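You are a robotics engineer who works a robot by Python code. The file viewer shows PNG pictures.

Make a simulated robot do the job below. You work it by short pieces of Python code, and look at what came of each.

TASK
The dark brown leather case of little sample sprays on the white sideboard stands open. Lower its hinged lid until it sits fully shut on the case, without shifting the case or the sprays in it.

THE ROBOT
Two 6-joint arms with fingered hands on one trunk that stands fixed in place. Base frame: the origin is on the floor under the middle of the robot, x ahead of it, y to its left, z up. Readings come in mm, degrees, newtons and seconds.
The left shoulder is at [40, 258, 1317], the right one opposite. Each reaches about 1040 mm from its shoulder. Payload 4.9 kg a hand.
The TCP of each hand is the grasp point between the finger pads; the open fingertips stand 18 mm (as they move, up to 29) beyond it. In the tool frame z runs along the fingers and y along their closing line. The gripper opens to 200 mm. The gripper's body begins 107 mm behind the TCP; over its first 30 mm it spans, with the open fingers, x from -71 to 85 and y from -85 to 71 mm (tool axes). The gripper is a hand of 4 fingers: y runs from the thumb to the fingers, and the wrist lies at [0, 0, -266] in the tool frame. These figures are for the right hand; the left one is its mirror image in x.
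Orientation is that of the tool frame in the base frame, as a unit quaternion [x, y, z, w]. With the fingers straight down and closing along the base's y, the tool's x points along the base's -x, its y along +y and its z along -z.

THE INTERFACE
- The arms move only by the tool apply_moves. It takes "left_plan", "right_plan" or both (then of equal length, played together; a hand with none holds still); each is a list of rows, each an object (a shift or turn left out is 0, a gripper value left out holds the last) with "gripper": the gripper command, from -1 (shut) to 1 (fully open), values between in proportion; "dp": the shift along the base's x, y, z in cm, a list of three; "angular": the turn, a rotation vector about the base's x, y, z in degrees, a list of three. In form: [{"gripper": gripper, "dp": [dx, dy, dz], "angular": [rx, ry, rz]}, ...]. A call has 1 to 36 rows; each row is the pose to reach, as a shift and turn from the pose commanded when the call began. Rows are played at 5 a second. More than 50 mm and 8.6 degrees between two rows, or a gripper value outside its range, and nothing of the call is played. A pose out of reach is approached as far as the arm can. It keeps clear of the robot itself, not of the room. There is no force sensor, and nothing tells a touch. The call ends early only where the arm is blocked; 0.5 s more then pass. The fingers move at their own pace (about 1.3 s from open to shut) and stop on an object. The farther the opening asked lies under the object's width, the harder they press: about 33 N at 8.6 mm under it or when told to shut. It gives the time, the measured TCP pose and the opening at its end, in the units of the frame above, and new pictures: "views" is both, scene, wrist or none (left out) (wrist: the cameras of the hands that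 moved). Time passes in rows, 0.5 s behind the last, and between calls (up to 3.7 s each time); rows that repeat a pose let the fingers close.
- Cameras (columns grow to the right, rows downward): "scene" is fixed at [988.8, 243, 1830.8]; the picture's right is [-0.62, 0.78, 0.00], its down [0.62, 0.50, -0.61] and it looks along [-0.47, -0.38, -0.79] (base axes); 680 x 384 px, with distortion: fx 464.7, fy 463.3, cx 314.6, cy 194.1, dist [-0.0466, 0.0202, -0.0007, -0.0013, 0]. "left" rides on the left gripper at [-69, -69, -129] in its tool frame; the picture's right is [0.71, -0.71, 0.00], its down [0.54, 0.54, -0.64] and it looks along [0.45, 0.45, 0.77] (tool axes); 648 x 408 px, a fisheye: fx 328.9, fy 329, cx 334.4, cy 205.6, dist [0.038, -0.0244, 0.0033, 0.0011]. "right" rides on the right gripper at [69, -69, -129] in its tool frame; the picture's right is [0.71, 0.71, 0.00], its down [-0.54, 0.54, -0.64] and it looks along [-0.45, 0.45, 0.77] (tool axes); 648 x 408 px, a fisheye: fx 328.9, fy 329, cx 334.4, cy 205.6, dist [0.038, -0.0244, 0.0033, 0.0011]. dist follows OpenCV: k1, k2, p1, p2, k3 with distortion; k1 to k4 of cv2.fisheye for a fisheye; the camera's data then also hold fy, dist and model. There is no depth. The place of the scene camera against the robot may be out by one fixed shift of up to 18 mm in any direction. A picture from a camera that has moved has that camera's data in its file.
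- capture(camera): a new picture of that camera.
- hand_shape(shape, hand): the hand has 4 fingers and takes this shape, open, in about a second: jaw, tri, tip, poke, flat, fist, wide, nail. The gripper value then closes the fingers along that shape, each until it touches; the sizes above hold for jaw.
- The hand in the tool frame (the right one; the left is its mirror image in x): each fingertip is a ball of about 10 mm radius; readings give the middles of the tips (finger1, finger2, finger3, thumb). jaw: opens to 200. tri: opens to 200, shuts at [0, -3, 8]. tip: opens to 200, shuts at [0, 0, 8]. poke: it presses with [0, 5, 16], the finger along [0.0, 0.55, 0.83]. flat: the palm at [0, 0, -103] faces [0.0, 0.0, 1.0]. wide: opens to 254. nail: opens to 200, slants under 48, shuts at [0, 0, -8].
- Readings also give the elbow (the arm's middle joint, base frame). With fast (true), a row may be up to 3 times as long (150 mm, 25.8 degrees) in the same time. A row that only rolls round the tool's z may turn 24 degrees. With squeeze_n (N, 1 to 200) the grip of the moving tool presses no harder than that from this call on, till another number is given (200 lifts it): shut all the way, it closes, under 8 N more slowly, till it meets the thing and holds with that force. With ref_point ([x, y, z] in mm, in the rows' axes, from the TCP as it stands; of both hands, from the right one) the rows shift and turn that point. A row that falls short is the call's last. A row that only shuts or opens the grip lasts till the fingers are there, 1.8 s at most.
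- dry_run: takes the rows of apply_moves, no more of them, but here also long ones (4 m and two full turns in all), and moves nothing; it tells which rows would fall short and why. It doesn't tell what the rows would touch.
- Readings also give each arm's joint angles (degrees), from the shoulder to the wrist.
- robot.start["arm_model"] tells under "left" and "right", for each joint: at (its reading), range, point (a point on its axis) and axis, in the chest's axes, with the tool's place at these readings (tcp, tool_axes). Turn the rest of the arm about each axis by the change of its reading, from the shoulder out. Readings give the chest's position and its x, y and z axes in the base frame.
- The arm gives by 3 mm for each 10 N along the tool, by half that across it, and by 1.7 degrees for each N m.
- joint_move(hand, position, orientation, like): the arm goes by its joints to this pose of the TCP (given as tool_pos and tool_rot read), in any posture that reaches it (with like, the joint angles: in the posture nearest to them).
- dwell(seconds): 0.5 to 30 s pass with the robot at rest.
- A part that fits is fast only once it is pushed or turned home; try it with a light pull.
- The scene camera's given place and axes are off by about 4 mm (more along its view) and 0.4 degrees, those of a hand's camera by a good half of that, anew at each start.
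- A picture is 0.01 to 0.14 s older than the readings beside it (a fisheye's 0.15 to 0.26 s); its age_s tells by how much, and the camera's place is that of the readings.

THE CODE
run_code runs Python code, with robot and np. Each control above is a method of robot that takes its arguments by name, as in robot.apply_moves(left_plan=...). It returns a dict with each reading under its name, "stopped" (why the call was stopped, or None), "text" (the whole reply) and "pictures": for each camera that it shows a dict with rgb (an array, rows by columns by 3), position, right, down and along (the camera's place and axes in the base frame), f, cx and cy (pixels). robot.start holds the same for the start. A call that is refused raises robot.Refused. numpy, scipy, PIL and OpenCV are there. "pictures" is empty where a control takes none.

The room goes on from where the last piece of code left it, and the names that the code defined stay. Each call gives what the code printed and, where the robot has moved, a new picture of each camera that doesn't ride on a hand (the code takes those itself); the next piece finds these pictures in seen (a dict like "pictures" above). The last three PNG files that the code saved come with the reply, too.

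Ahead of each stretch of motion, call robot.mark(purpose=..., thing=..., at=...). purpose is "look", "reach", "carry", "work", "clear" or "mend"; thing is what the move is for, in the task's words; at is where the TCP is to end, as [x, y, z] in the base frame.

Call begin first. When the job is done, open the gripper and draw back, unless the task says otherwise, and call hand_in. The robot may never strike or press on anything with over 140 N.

Request:
begin()

```text
The code runs in /workdir/runs/start0.
time: 0.0
left_tool_pos: [443.4, 405.7, 1089.4]
left_tool_rot: [0.0, 1.0, 0.0, -0.001]
left_grip_width: 199.8
left_shape: jaw
left_fingertips: [[-110.4, -0.1, 8.4], [0.4, 109.9, 8.1], [109.8, 0.2, 7.5], [0.8, -110.2, 8.0]]
left_joint angles: [-11.8, 129.2, 0.0, 122.0, -80.7, 70.4, -81.1]
left_elbow: [118.2, 549.9, 1540.9]
right_tool_pos: [464.2, -528.0, 1088.7]
right_tool_rot: [0.215, 0.977, 0.0, -0.001]
right_grip_width: 199.8
right_shape: jaw
right_fingertips: [[109.0, 0.1, 7.6], [0.0, 109.2, 8.0], [-108.6, 0.2, 7.7], [-0.3, -110.1, 7.5]]
right_joint angles: [-3.9, 103.9, 0.0, 108.5, -108.1, 98.4, 102.8]
right_elbow: [78.7, -622.2, 1403.0]
chest position: [-0.6, -0.3, 1317.4]
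chest axes: [[1.0, 0.0, 0.0], [0.0, 1.0, 0.0], [0.0, 0.0, 1.0]]
at 0 s; pictures: scene
```

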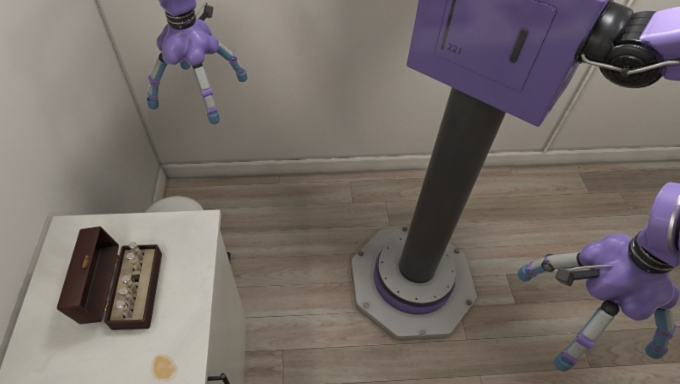

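```python
from PIL import Image
import cv2
print(robot.start.keys())
print(robot.start['arm_model'])
P={}
for c in ['scene','right','left']:
    r=robot.capture(camera=c)
    p=r['pictures'][c]; P[c]=p
    print(c,{k:v for k,v in p.items() if k!='rgb'})
s=P['scene']['rgb']
Image.fromarray(s[200:360,30:230]).resize((1200,960),Image.BICUBIC).save('s.png')
Image.fromarray(P['right']['rgb']).resize((1296,816),Image.BICUBIC).save('r.png')
Image.fromarray(P['left']['rgb']).resize((1296,816),Image.BICUBIC).save('l.png')
```

```text
dict_keys(['stopped', 'text', 'time', 'left_tool_pos', 'left_tool_rot', 'left_grip_width', 'left_shape', 'left_fingertips', 'left_joint angles', 'left_elbow', 'right_tool_pos', 'right_tool_rot', 'right_grip_width', 'right_shape', 'right_fingertips', 'right_joint angles', 'right_elbow', 'chest position', 'chest axes', 'pictures', 'arm_model'])
{'left': {'at': [-11.81, 129.19, 0.0, 121.97, -80.69, 70.44, -81.14], 'range': [[-66.0, 170.0], [-23.0, 147.0], [0.0, 0.0], [2.0, 144.0], [-164.0, 164.0], [-164.0, 164.0], [-172.0, 172.0]], 'point': [[40.0, 181.6, 0.0], [40.0, 258.1, 0.0], [54.5, 344.9, 69.3], [120.4, 547.3, 224.1], [237.9, 516.6, 173.9], [444.0, 405.6, 38.4], [444.0, 405.6, -16.6]], 'axis': [[0.0, -1.0, 0.0], [0.9788, 0.0, -0.2047], [0.0, 0.0, 0.0], [-0.1587, 0.6319, -0.7586], [-0.7618, 0.4104, 0.5012], [0.1334, 0.8556, 0.5002], [0.0, 0.0, 1.0]], 'slides': [False, False, False, False, False, False, False], 'tcp': [444.0, 405.6, -227.4], 'tool_axes': [[-1.0, 0.0002, 0.0], [0.0002, 1.0, 0.0], [0.0, 0.0, -1.0]]}, 'right': {'at': [-3.86, 103.91, 0.0, 108.5, -108.09, 98.44, 102.83], 'range': [[-66.0, 170.0], [-23.0, 147.0], [0.0, 0.0], [2.0, 144.0], [-164.0, 164.0], [-164.0, 164.0], [-172.0, 172.0]], 'point': [[40.0, -181.7, 0.0], [40.0, -258.1, 0.0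], [41.8, -366.8, 26.8], [78.7, -620.3, 87.3], [209.4, -611.3, 76.2], [464.0, -527.9, 38.3], [464.0, -527.9, -16.7]], 'axis': [[0.0, -1.0, 0.0], [-0.9977, 0.0, 0.0673], [0.0, 0.0, 0.0], [0.0653, 0.2403, 0.9685], [0.941, 0.3081, -0.1399], [0.1798, 0.8471, -0.5], [0.0002, 0.0001, -1.0]], 'slides': [False, False, False, False, False, False, False], 'tcp': [464.0, -527.9, -227.4], 'tool_axes': [[-0.9077, 0.4195, -0.0001], [0.4195, 0.9078, 0.0002], [0.0002, 0.0001, -1.0]]}}
scene {'position': array([ 988.8,  243. , 1830.8]), 'right': array([-0.624 ,  0.7815,  0.    ]), 'down': array([ 0.6208,  0.4957, -0.6074]), 'along': array([-0.4746, -0.379 , -0.7944]), 'f': 464.7, 'cx': 314.6, 'cy': 194.1, 'fy': 463.3, 'dist': array([-0.0466,  0.0202, -0.0007, -0.0013,  0.    ]), 'model': 'radial', 'age_s': 0.027}
right {'position': array([ 372.5, -562.1, 1220.1]), 'right': array([-3.456e-01,  9.384e-01, -2.000e-04]), 'down': array([0.719 , 0.265 , 0.6425]), 'along': array([ 0.603 ,  0.2219, -0.7663]), 'f': 328.9, 'cx': 334.4, 'cy': 205.6, 'fy': 329.0, 'dist': array([ 0.038 , -0.0244,  0.0033,  0.0011]), 'model': 'fisheye', 'age_s': 0.219}
left {'position': array([ 513.8,  335.1, 1217.9]), 'right': array([-0.7082, -0.706 , -0.001 ]), 'down': array([-0.5418,  0.5426,  0.6419]), 'along': array([-0.4526,  0.4552, -0.7667]), 'f': 328.9, 'cx': 334.4, 'cy': 205.6, 'fy': 329.0, 'dist': array([ 0.038 , -0.0244,  0.0033,  0.0011]), 'model': 'fisheye', 'age_s': 0.176}
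at 0 s; pictures: s.png, r.png, l.png
```

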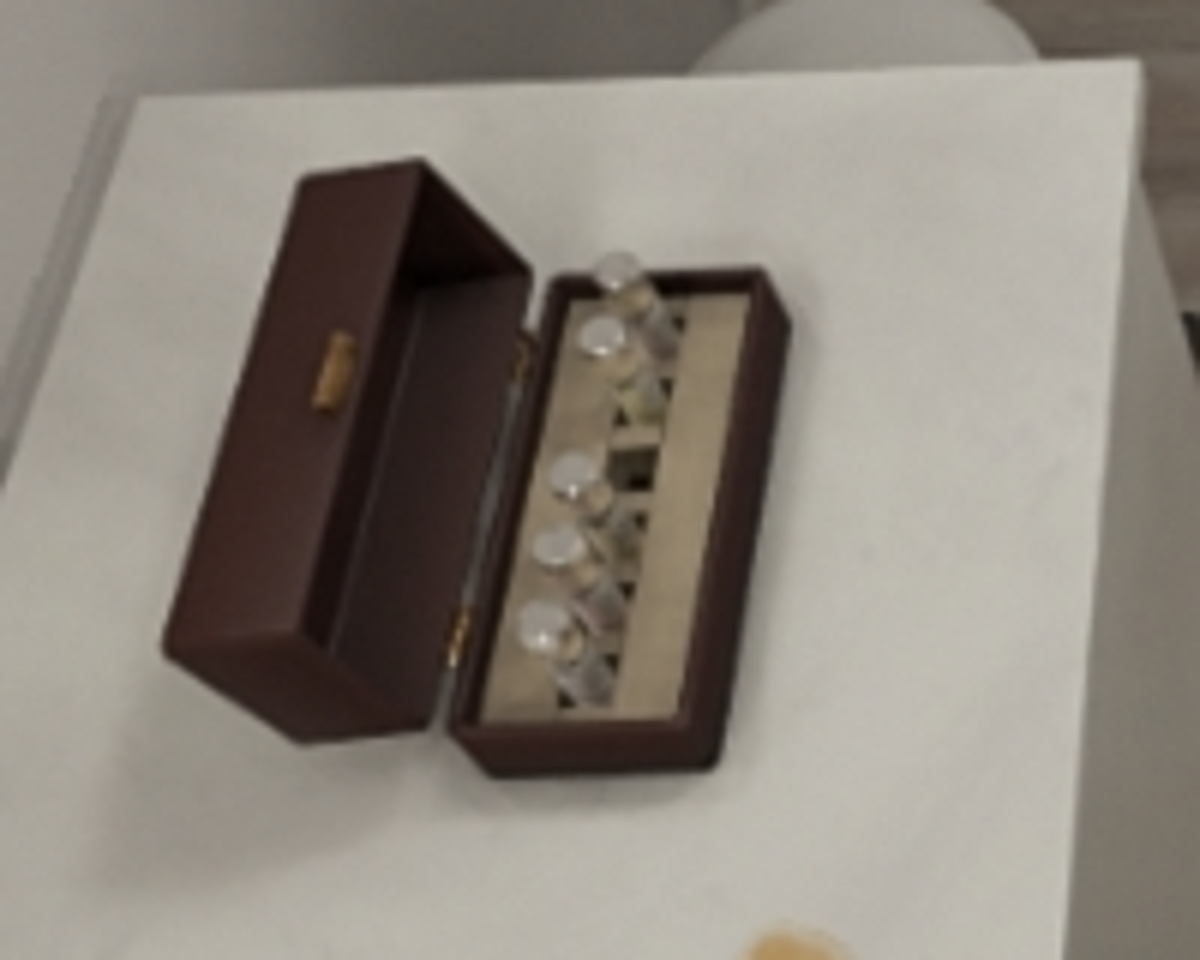

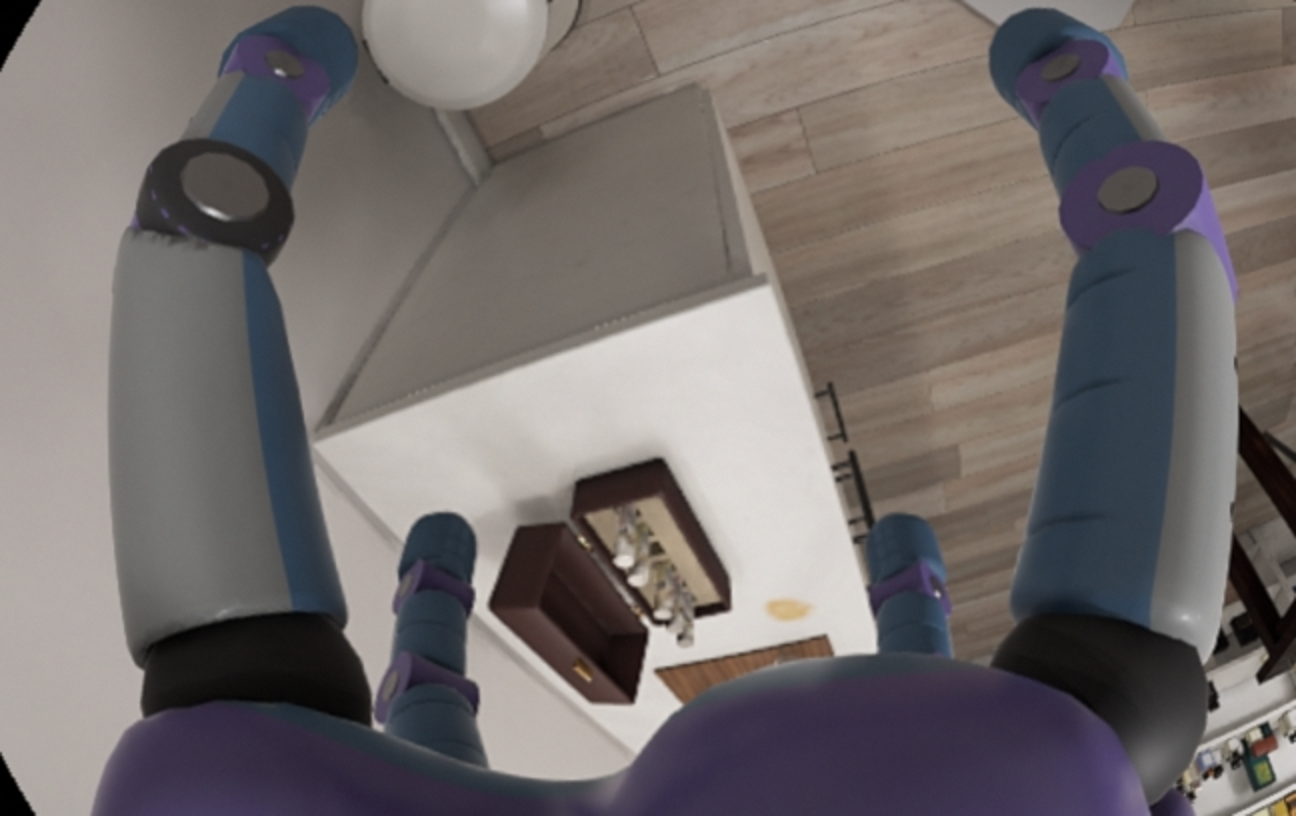

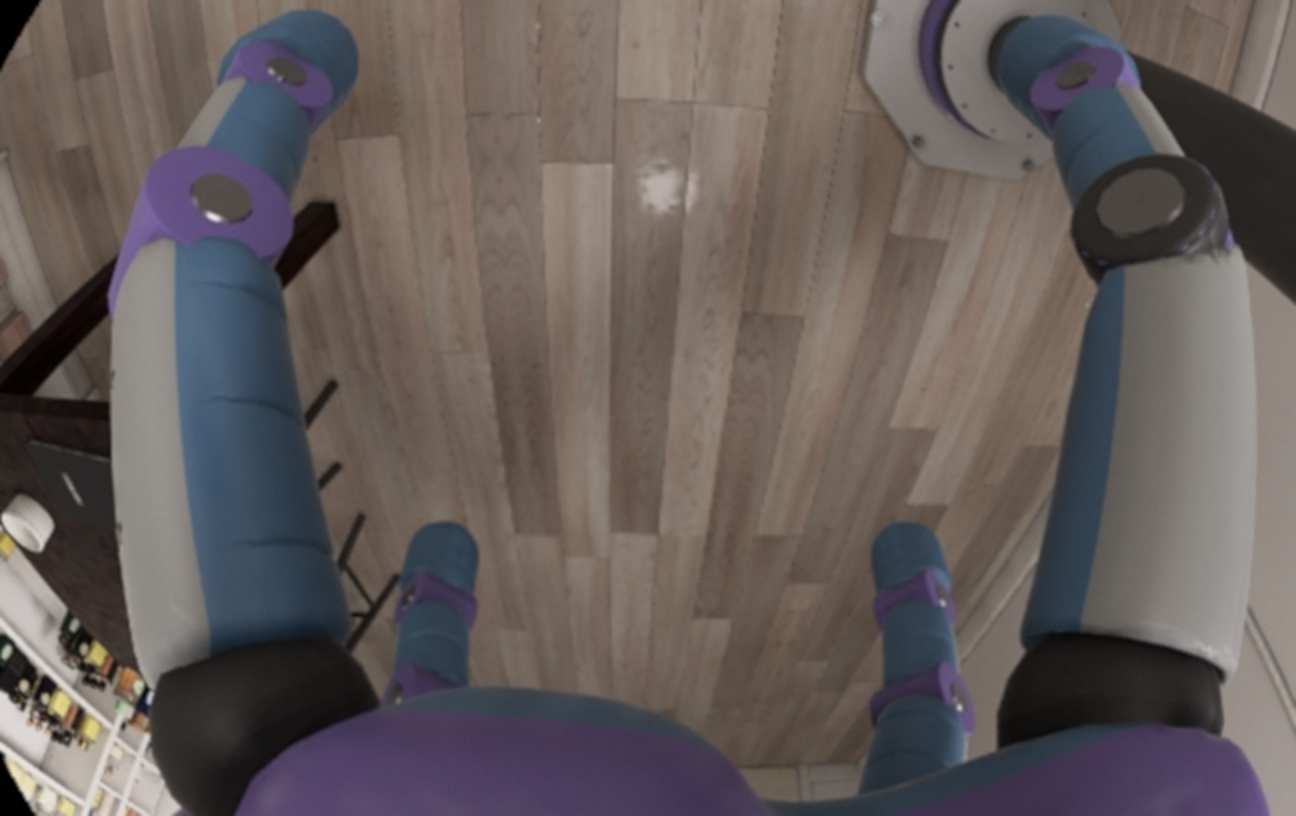

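```python
def zoom(p,x0,y0,x1,y1,k,name,gamma=0.7,pts=None,lines=None):
    from PIL import ImageDraw
    a=p['rgb'][y0:y1,x0:x1].astype(float)/255
    a=(a**gamma*255).astype(np.uint8)
    im=Image.fromarray(a).resize(((x1-x0)*k,(y1-y0)*k),Image.BICUBIC)
    d=ImageDraw.Draw(im)
    for x in range((x0+9)//10*10,x1,10):
        X=(x-x0+.5)*k; d.line([X,0,X,8],fill=(255,255,0)); d.text((X+2,8),str(x),fill=(255,255,0))
    for y in range((y0+9)//10*10,y1,10):
        Y=(y-y0+.5)*k; d.line([0,Y,8,Y],fill=(255,255,0)); d.text((10,Y-4),str(y),fill=(255,255,0))
    if pts is not None:
        for q in pts:
            X=(q[0]-x0+.5)*k;Y=(q[1]-y0+.5)*k
            d.ellipse([X-3,Y-3,X+3,Y+3],outline=(0,255,0))
    if lines is not None:
        for L in lines:
            d.line([((q[0]-x0+.5)*k,(q[1]-y0+.5)*k) for q in L],fill=(0,255,0))
    im.save(name)
zoom(P['right'],235,220,375,360,8,'r.png',0.6)
zoom(P['scene'],45,215,175,340,9,'s.png',0.6)
def ray(p,u,v):
    K=np.array([[p['f'],0,p['cx']],[0,p['fy'],p['cy']],[0,0,1.]])
    pt=np.array([[[u,v]]],float)
    if p['model']=='fisheye': n=cv2.fisheye.undistortPoints(pt,K,np.array(p['dist'],float))[0,0]
    else: n=cv2.undistortPoints(pt,K,np.array(p['dist'],float))[0,0]
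    d=n[0]*p['right']+n[1]*p['down']+p['along']
    return p['position'],d/np.linalg.norm(d)
def proj(p,X):
    X=np.atleast_2d(np.array(X,float))-p['position']
    c=np.stack([X@p['right'],X@p['down'],X@p['along']],1)
    if p['model']=='fisheye':
        r=np.hypot(c[:,0],c[:,1]);th=np.arctan2(r,c[:,2]);k=p['dist']
        td=th*(1+k[0]*th**2+k[1]*th**4+k[2]*th**6+k[3]*th**8)
        return np.stack([p['f']*td*c[:,0]/r+p['cx'],p['fy']*td*c[:,1]/r+p['cy']],1)
    K=np.array([[p['f'],0,p['cx']],[0,p['fy'],p['cy']],[0,0,1.]])
    return cv2.projectPoints(c,np.zeros(3),np.zeros(3),K,np.array(p['dist'],float))[0][:,0]
def tri(obs):
    A=np.zeros((3,3));b=np.zeros(3);rs=[ray(*o) for o in obs]
    for o,d in rs:
        M=np.eye(3)-np.outer(d,d);A+=M;b+=M@o
    X=np.linalg.solve(A,b)
    return X,[float(np.linalg.norm(np.cross(X-o,d))) for o,d in rs]
```

```text
at 0 s; pictures: r.png, s.png
```

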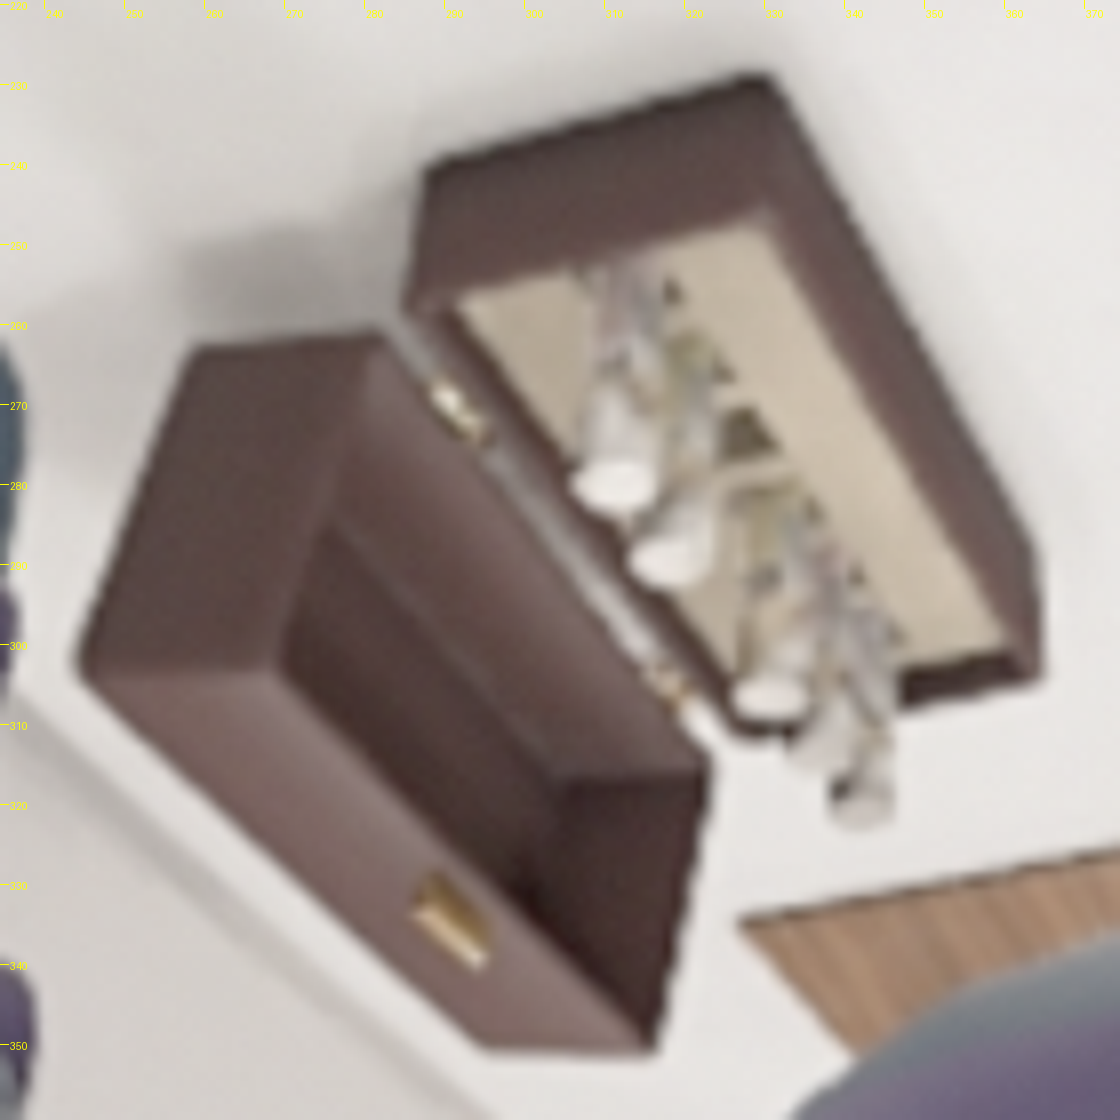

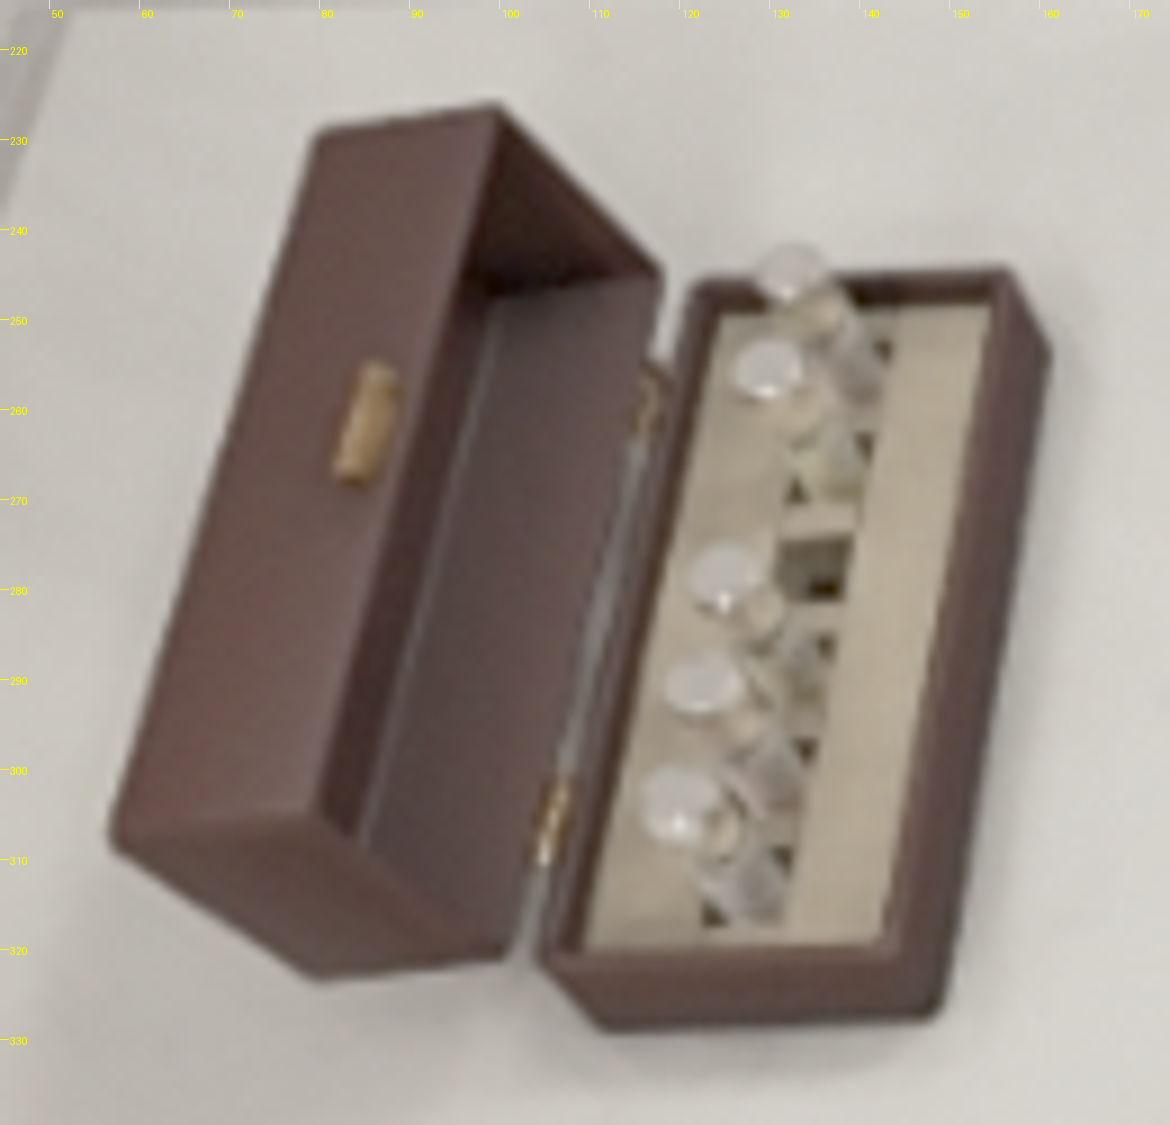

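```python
S=lambda X,Y:(45+X/9-.5,215+Y/9-.5)
Rr=lambda X,Y:(235+X/8-.5,220+Y/8-.5)
C={'lid_rim_front_near':((499,103),(270,672)),'lid_top_front_near':((316,130),(75,668)),
'lid_rim_front_far':((312,812),(657,1053)),'lid_top_front_far':((107,838),(482,1050)),
'lid_rim_back_near':((662,270),(380,330)),'lid_rim_back_far':((508,957),(712,765)),
'rim_back_near':((692,282),(403,305)),'rim_back_far':((540,960),(738,742)),
'rim_front_near':((1010,268),(778,200)),'rim_front_far':((905,958),(1043,682)),
'bot_front_near':((1052,352),(768,72)),'bot_front_far':((940,1020),(1037,548)),
'clasp':((366,422),(452,922)),'hinge1':((650,398),(458,412)),'hinge2':((550,820),(668,685)),
'cap1':((793,270),(612,482)),'cap2':((768,368),(668,560)),'cap3':((724,575),(770,697)),'cap5':((680,803),(862,805))}
T={}
for k,(a,b) in C.items():
    X,e=tri([(P['scene'],*S(*a)),(P['right'],*Rr(*b))]);T[k]=X
    print(k,X.round(1),np.round(e,1))
for k,a,b in [('corner front',(30+1140/6,200+60/6),(765/2,278/2)),('corner back',(30+135/6,200+98/6),(315/2,435/2))]:
    print(k,tri([(P['scene'],*a),(P['right'],*b)]))
```

```text
lid_rim_front_near [ 835.4 -511.1  932.2] [5.7 5.7]
lid_top_front_near [ 869.1 -549.2  922. ] [6.4 6.4]
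lid_rim_front_far [ 981.6 -381.6  930.3] [5.7 5.7]
lid_top_front_far [1016.1 -419.3  921.8] [5.7 5.7]
lid_rim_back_near [ 824.8 -501.1  846.2] [7. 7.]
lid_rim_back_far [ 972.9 -371.2  844.8] [5.3 5.3]
rim_back_near [ 821.2 -496.8  840. ] [6.4 6.4]
rim_back_far [ 967.7 -366.5  839.9] [6.2 6.2]
rim_front_near [ 761.2 -431.1  839.5] [7.8 7.8]
rim_front_far [ 910.5 -299.1  838.9] [4. 4.]
bot_front_near [ 763.3 -431.2  797. ] [5.8 5.8]
bot_front_far [ 910.9 -300.3  796.2] [6.4 6.4]
clasp [ 913.5 -452.2  939.3] [5.8 5.8]
hinge1 [ 851.6 -475.4  841.2] [5.9 5.9]
hinge2 [ 943.5 -394.2  842.1] [6.1 6.1]
cap1 [ 809.6 -448.1  883.1] [5. 5.]
cap2 [ 832.4 -428.5  883.5] [5.4 5.4]
cap3 [ 877.2 -388.6  883.6] [5.4 5.4]
cap5 [ 922.2 -348.3  880.8] [5.9 5.9]
corner front (array([ 569.22244815, -418.41900622,  790.54197433]), [5.024810342054437, 5.02481034205439])
corner back (array([ 874.17125345, -760.79471614,  784.25631887]), [9.658187207676747, 9.658187207676338])
at 0 s; pictures: none, as the robot has not moved
```

```python
from scipy.spatial.transform import Rotation as Rot
st=robot.start
def tips(r,h):
    R=Rot.from_quat(r[h+'_tool_rot']);return R.apply(np.array(r[h+'_fingertips']))+np.array(r[h+'_tool_pos'])
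tr=tips(st,'right');tl=tips(st,'left')
print(tr,tl)
pr=proj(P['scene'],tr);pl=proj(P['scene'],tl);print(pr,pl)
zoom(P['scene'],135,40,265,135,9,'s.png',0.8,pts=pr)
zoom(P['scene'],505,245,680,384,7,'l.png',0.8,pts=pl)
zoom(P['right'],0,0,648,408,2,'r.png',0.8,pts=proj(P['right'],tr))
print(proj(P['right'],tr))
```

```text
[[ 365.29680551 -482.14852936 1081.31279754]
 [ 510.02578153 -428.88448621 1080.65309541]
 [ 562.83621166 -573.40469346 1080.78788515]
 [ 418.23842589 -628.0516495  1081.24673651]] [[ 553.78297922  405.6        1080.77921702]
 [ 442.98380082  515.6        1081.3008162 ]
 [ 333.58521961  405.9        1082.11961478]
 [ 442.58400162  295.5        1081.401616  ]]
[[243.9797554   78.70326553]
 [217.21070622 119.18793862]
 [159.15624578 105.18095339]
 [189.0751315   66.68033879]] [[559.92070372 357.44673362]
 [648.40853563 345.27028223]
 [604.21956841 263.35606933]
 [524.64177466 272.01093827]]
[[510.8275104   39.08932989]
 [445.32575422 269.4320105 ]
 [224.8472879  269.24424474]
 [157.54832724  37.49553586]]
at 0 s; pictures: s.png, l.png, r.png
```

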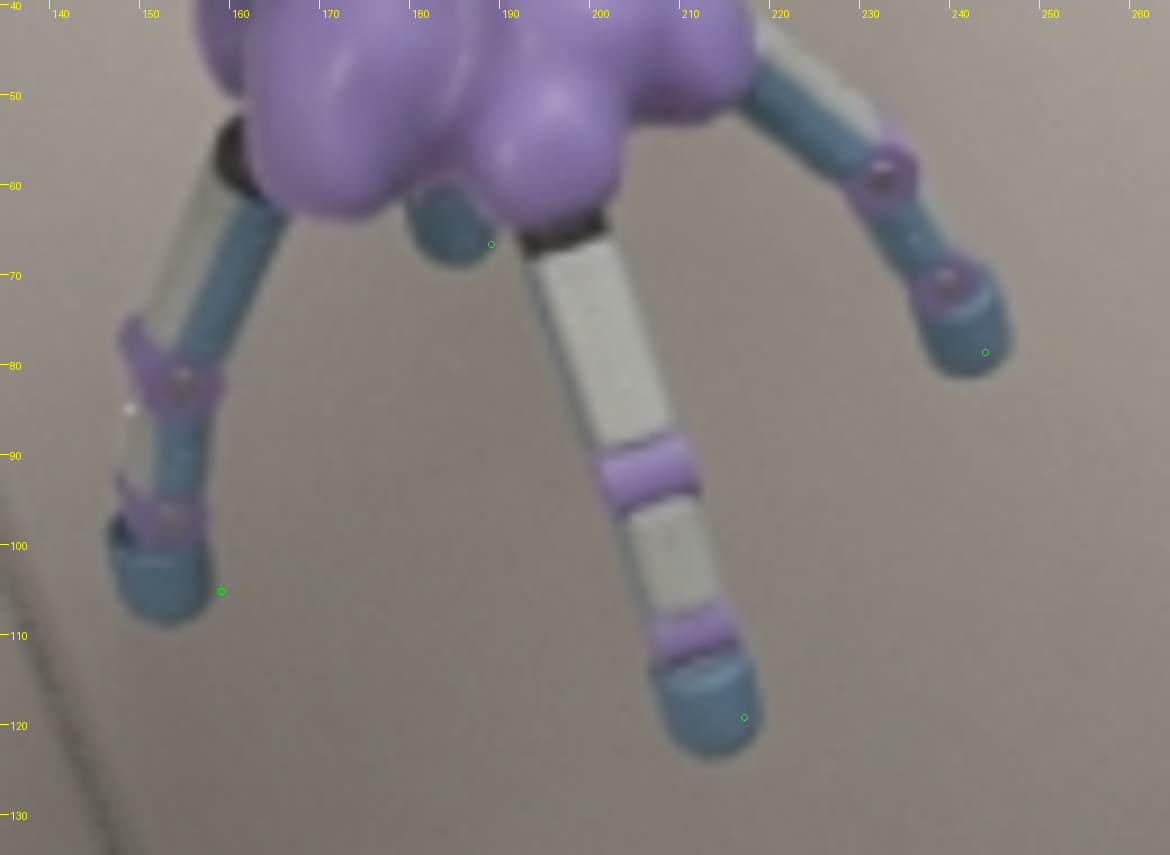

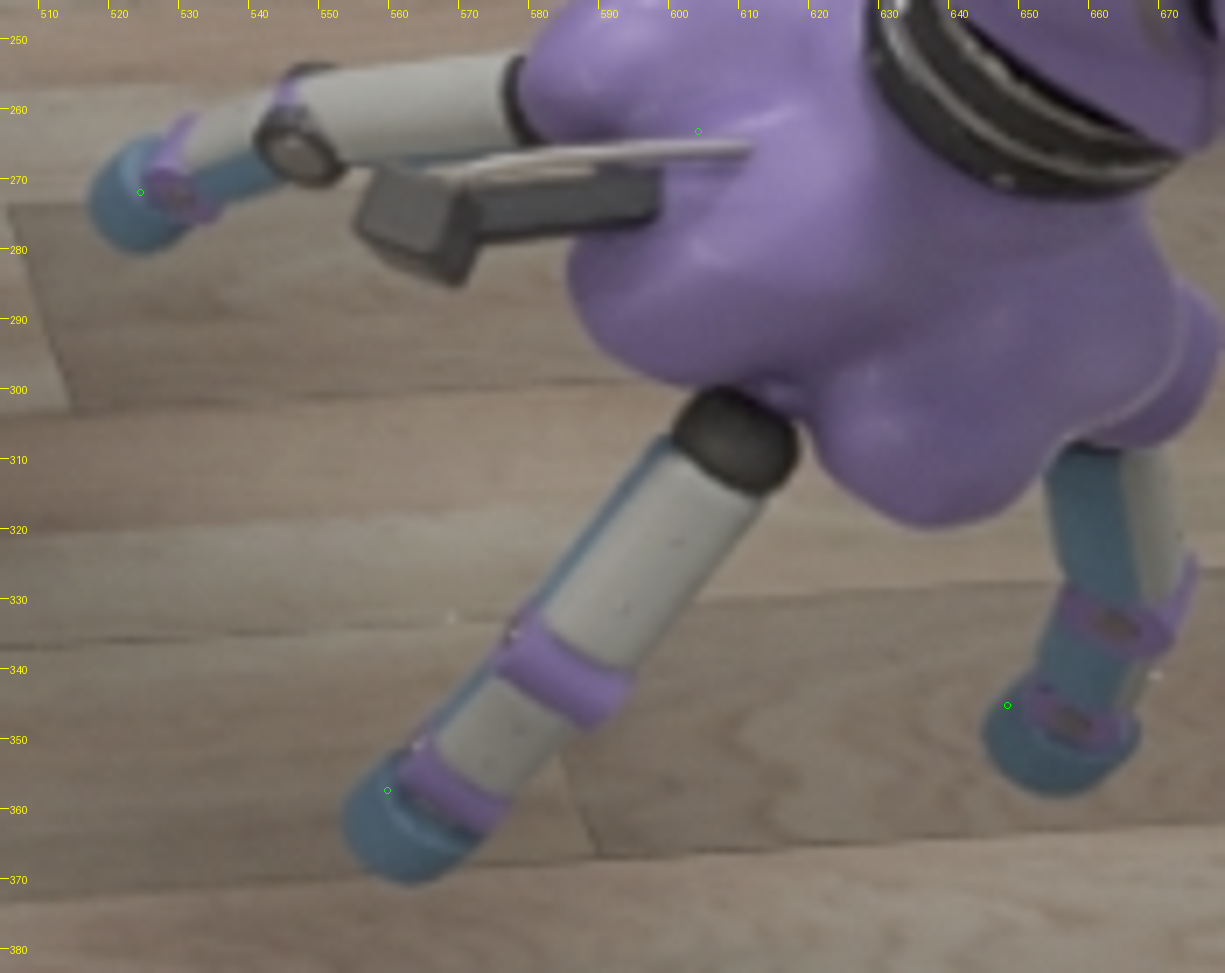

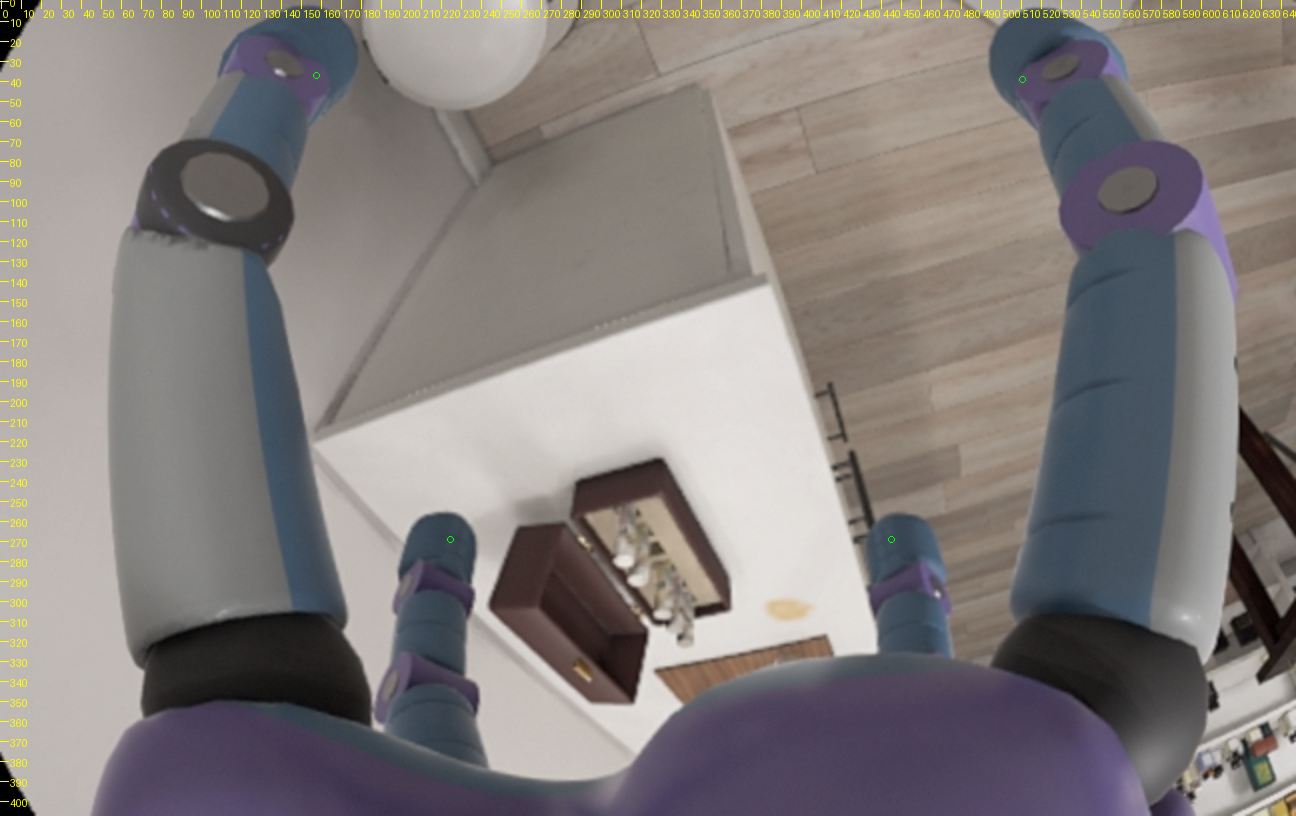

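```python
from scipy.optimize import least_squares
def adj(p,dp,dr):
    q=dict(p);R=Rot.from_rotvec(np.radians(dr))
    q['position']=p['position']+dp
    for k in('right','down','along'): q[k]=R.apply(p[k])
    return q
def frame(m):
    a=np.radians(m[3]);h=np.array([np.cos(a),np.sin(a),0]);f=np.array([-np.sin(a),np.cos(a),0]);return np.array(m[:3]),h,f,np.array([0,0,1.])
def model(m,th=None):
    # m: hinge origin at near end(3), yaw, L, D, Hb, Hl, gap, theta
    O,h,f,Z=frame(m);L,D,Hb,Hl,g=m[4:9];t=np.radians(m[9] if th is None else th)
    d=np.cos(t)*f+np.sin(t)*Z;n=-np.sin(t)*f+np.cos(t)*Z
    M={}
    for e,hh in(('near',0),('far',L)):
        for s,dd in(('back',g),('front',g+D)):
            M[f'rim_{s}_{e}']=O+hh*h+dd*f
            M[f'bot_{s}_{e}']=O+hh*h+dd*f-Hb*Z
            M[f'lid_rim_{s}_{e}']=O+hh*h+dd*d
            M[f'lid_top_{s}_{e}']=O+hh*h+dd*d+Hl*n
    return M
obsS={k:S(*v[0]) for k,v in C.items() if '_' in k};obsR={k:Rr(*v[1]) for k,v in C.items() if '_' in k}
obsS['lid_top_back_far']=S(315,982);obsS['bot_back_far']=S(603,1032)
obsR['lid_top_back_near']=Rr(195,348);obsR['bot_back_near']=Rr(427,168)
del obsR['rim_front_near'],obsS['rim_front_far']
tipobs=[('right',0,(241.7,76.5)),('right',1,(213.7,118.4)),('right',2,(152.8,103.7)),('right',3,(184.7,64.5)),('left',0,(562.8,361.6)),('left',1,(655.2,348.8)),('left',3,(525.5,272.6))]
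def res0(x):
    m=x[:10];ps=adj(P['scene'],x[10:13],x[13:16]);pw=adj(P['right'],x[16:19],x[19:22]);M=model(m)
    r=[]
    for k,v in obsS.items(): r+=list((proj(ps,M[k])[0]-v)/.6)
    for k,v in obsR.items(): r+=list((proj(pw,M[k])[0]-v)/.6)
    for hnd,i,v in tipobs:
        t=np.array(st[hnd+'_fingertips'][i]);t[:2]*=1+x[22]/110;t[2]+=x[23]
        X=Rot.from_quat(st[hnd+'_tool_rot']).apply(t)+st[hnd+'_tool_pos']
        r+=list((proj(ps,X)[0]-v)/.6)
    r+=list(x[10:13]/10)+list(x[13:16]/.3)+list(x[16:19]/1.5)+list(x[19:22]/.2)+[(x[22]-3)/2,(x[23]+3)/2]
    return np.array(r)
x0=np.r_[823,-499,842,41.5,197,89,44,52,2,100,np.zeros(14)]
s0=least_squares(res0,x0);np.set_printoptions(suppress=True,precision=2,linewidth=150)
print(s0.x,np.sqrt(np.mean(s0.fun**2)));print(np.sqrt(np.diag(np.linalg.inv(s0.jac.T@s0.jac))))
m=s0.x[:10];sadj=s0.x[10:16]
def edges(M):
    E=[]
    for a,b in(('rim','bot'),('lid_rim','lid_top')):
        for l in(a,b):
            E+=[(f'{l}_back_near',f'{l}_back_far'),(f'{l}_front_near',f'{l}_front_far'),(f'{l}_back_near',f'{l}_front_near'),(f'{l}_back_far',f'{l}_front_far')]
        for s in('back','front'):
            for e in('near','far'):E.append((f'{a}_{s}_{e}',f'{b}_{s}_{e}'))
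    return [np.linspace(M[a],M[b],12) for a,b in E]
ps=adj(P['scene'],sadj[:3],sadj[3:]);pw=adj(P['right'],s0.x[16:19],s0.x[19:22])
zoom(P['right'],235,220,375,360,8,'r.png',0.6,lines=[proj(pw,e) for e in edges(model(m))])
zoom(P['scene'],45,215,175,340,9,'s.png',0.6,lines=[proj(ps,e) for e in edges(model(m))])
O,h,f,Z=frame(m);B=np.array([h,f,Z])
for k in ['clasp','hinge1','hinge2','cap1','cap2','cap3','cap5']:
    a,b=C[k];X,e=tri([(ps,*S(*a)),(pw,*Rr(*b))]);print(k,B@(X-O),np.round(e,1))
for k,a,b in [('corner front',(30+1140/6,200+60/6),(765/2,278/2)),('corner back',(30+135/6,200+98/6),(315/2,435/2))]:
    X,e=tri([(ps,*a),(pw,*b)]);print(k,B@(X-O),e)
Rt=Rot.from_quat(st['right_tool_rot']);pt=np.array(st['right_tool_pos'])
def tool_ray(p,u,v):
    o,d=ray(p,u,v);return Rt.inv().apply(o-pt),Rt.inv().apply(d)
for nm,uv,ax,val in [('th DIP',(285,65),0,12),('th PIP',(225,187),0,12),('f1 DIP',(1060,66),1,-12),('f1 PIP',(1128,189),1,-12),('th MCP',(250,670),0,5),('f1 MCP',(1100,680),1,-5)]:
    o,d=tool_ray(pw,uv[0]/2-.25,uv[1]/2-.25);print(nm,o+d*(val-o[ax])/d[ax])
for nm,uv in [('f3 PIP',(182,385)),('f3 DIP',(172,520)),('f1 PIP',(883,180)),('f1 DIP',(950,285)),('f3 MCP',(255,150))]:
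    o,d=tool_ray(ps,135+uv[0]/9-.5,40+uv[1]/9-.5);print(nm,o+d*((12 if 'IP' in nm else 0)-o[1])/d[1])
```

```text
[ 817.05 -497.04  844.04   41.45  194.03   85.8    43.26   50.29    5.19   99.69   -7.31   -5.75  -13.29    0.09    0.21   -0.17    0.09   -0.44
    0.49   -0.05   -0.17    0.01    2.5    -2.66] 0.4460793644066575
[1.12 1.8  2.42 0.2  0.71 0.63 1.03 0.74 0.5  0.45 3.12 3.22 2.72 0.15 0.21 0.11 1.39 1.39 1.41 0.16 0.16 0.16 0.52 1.76]
clasp [ 96.71 -22.63  97.83] [0.1 0.1]
hinge1 [36.03  0.57  0.97] [0.2 0.2]
hinge2 [157.14   0.55   2.04] [0.1 0.1]
cap1 [23.11 48.09 41.96] [0.9 0.9]
cap2 [52.85 47.66 42.41] [0.5 0.5]
cap3 [112.07  47.85  42.69] [0.4 0.4]
cap5 [171.79  48.29  40.12] [0.1 0.1]
corner front [-134.72  227.03  -51.86] [0.4831572107320953, 0.4831572107321716]
corner back [-134.41 -222.94  -53.41] [3.037376751182135, 3.0373767511821343]
th DIP [  12.   -107.9   -22.92]
th PIP [ 12.   -94.48 -59.99]
f1 DIP [107.98 -12.   -21.38]
f1 PIP [ 94.96 -12.   -60.13]
th MCP [   5.    -61.43 -108.79]
f1 MCP [  61.06   -5.   -109.66]
f3 PIP [-92.67  12.   -60.65]
f3 DIP [-105.73   12.    -22.09]
f1 PIP [ 92.72  12.   -59.89]
f1 DIP [106.3   12.   -21.45]
f3 MCP [ -57.8     0.   -111.16]
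at 0 s; pictures: r.png, s.png
```

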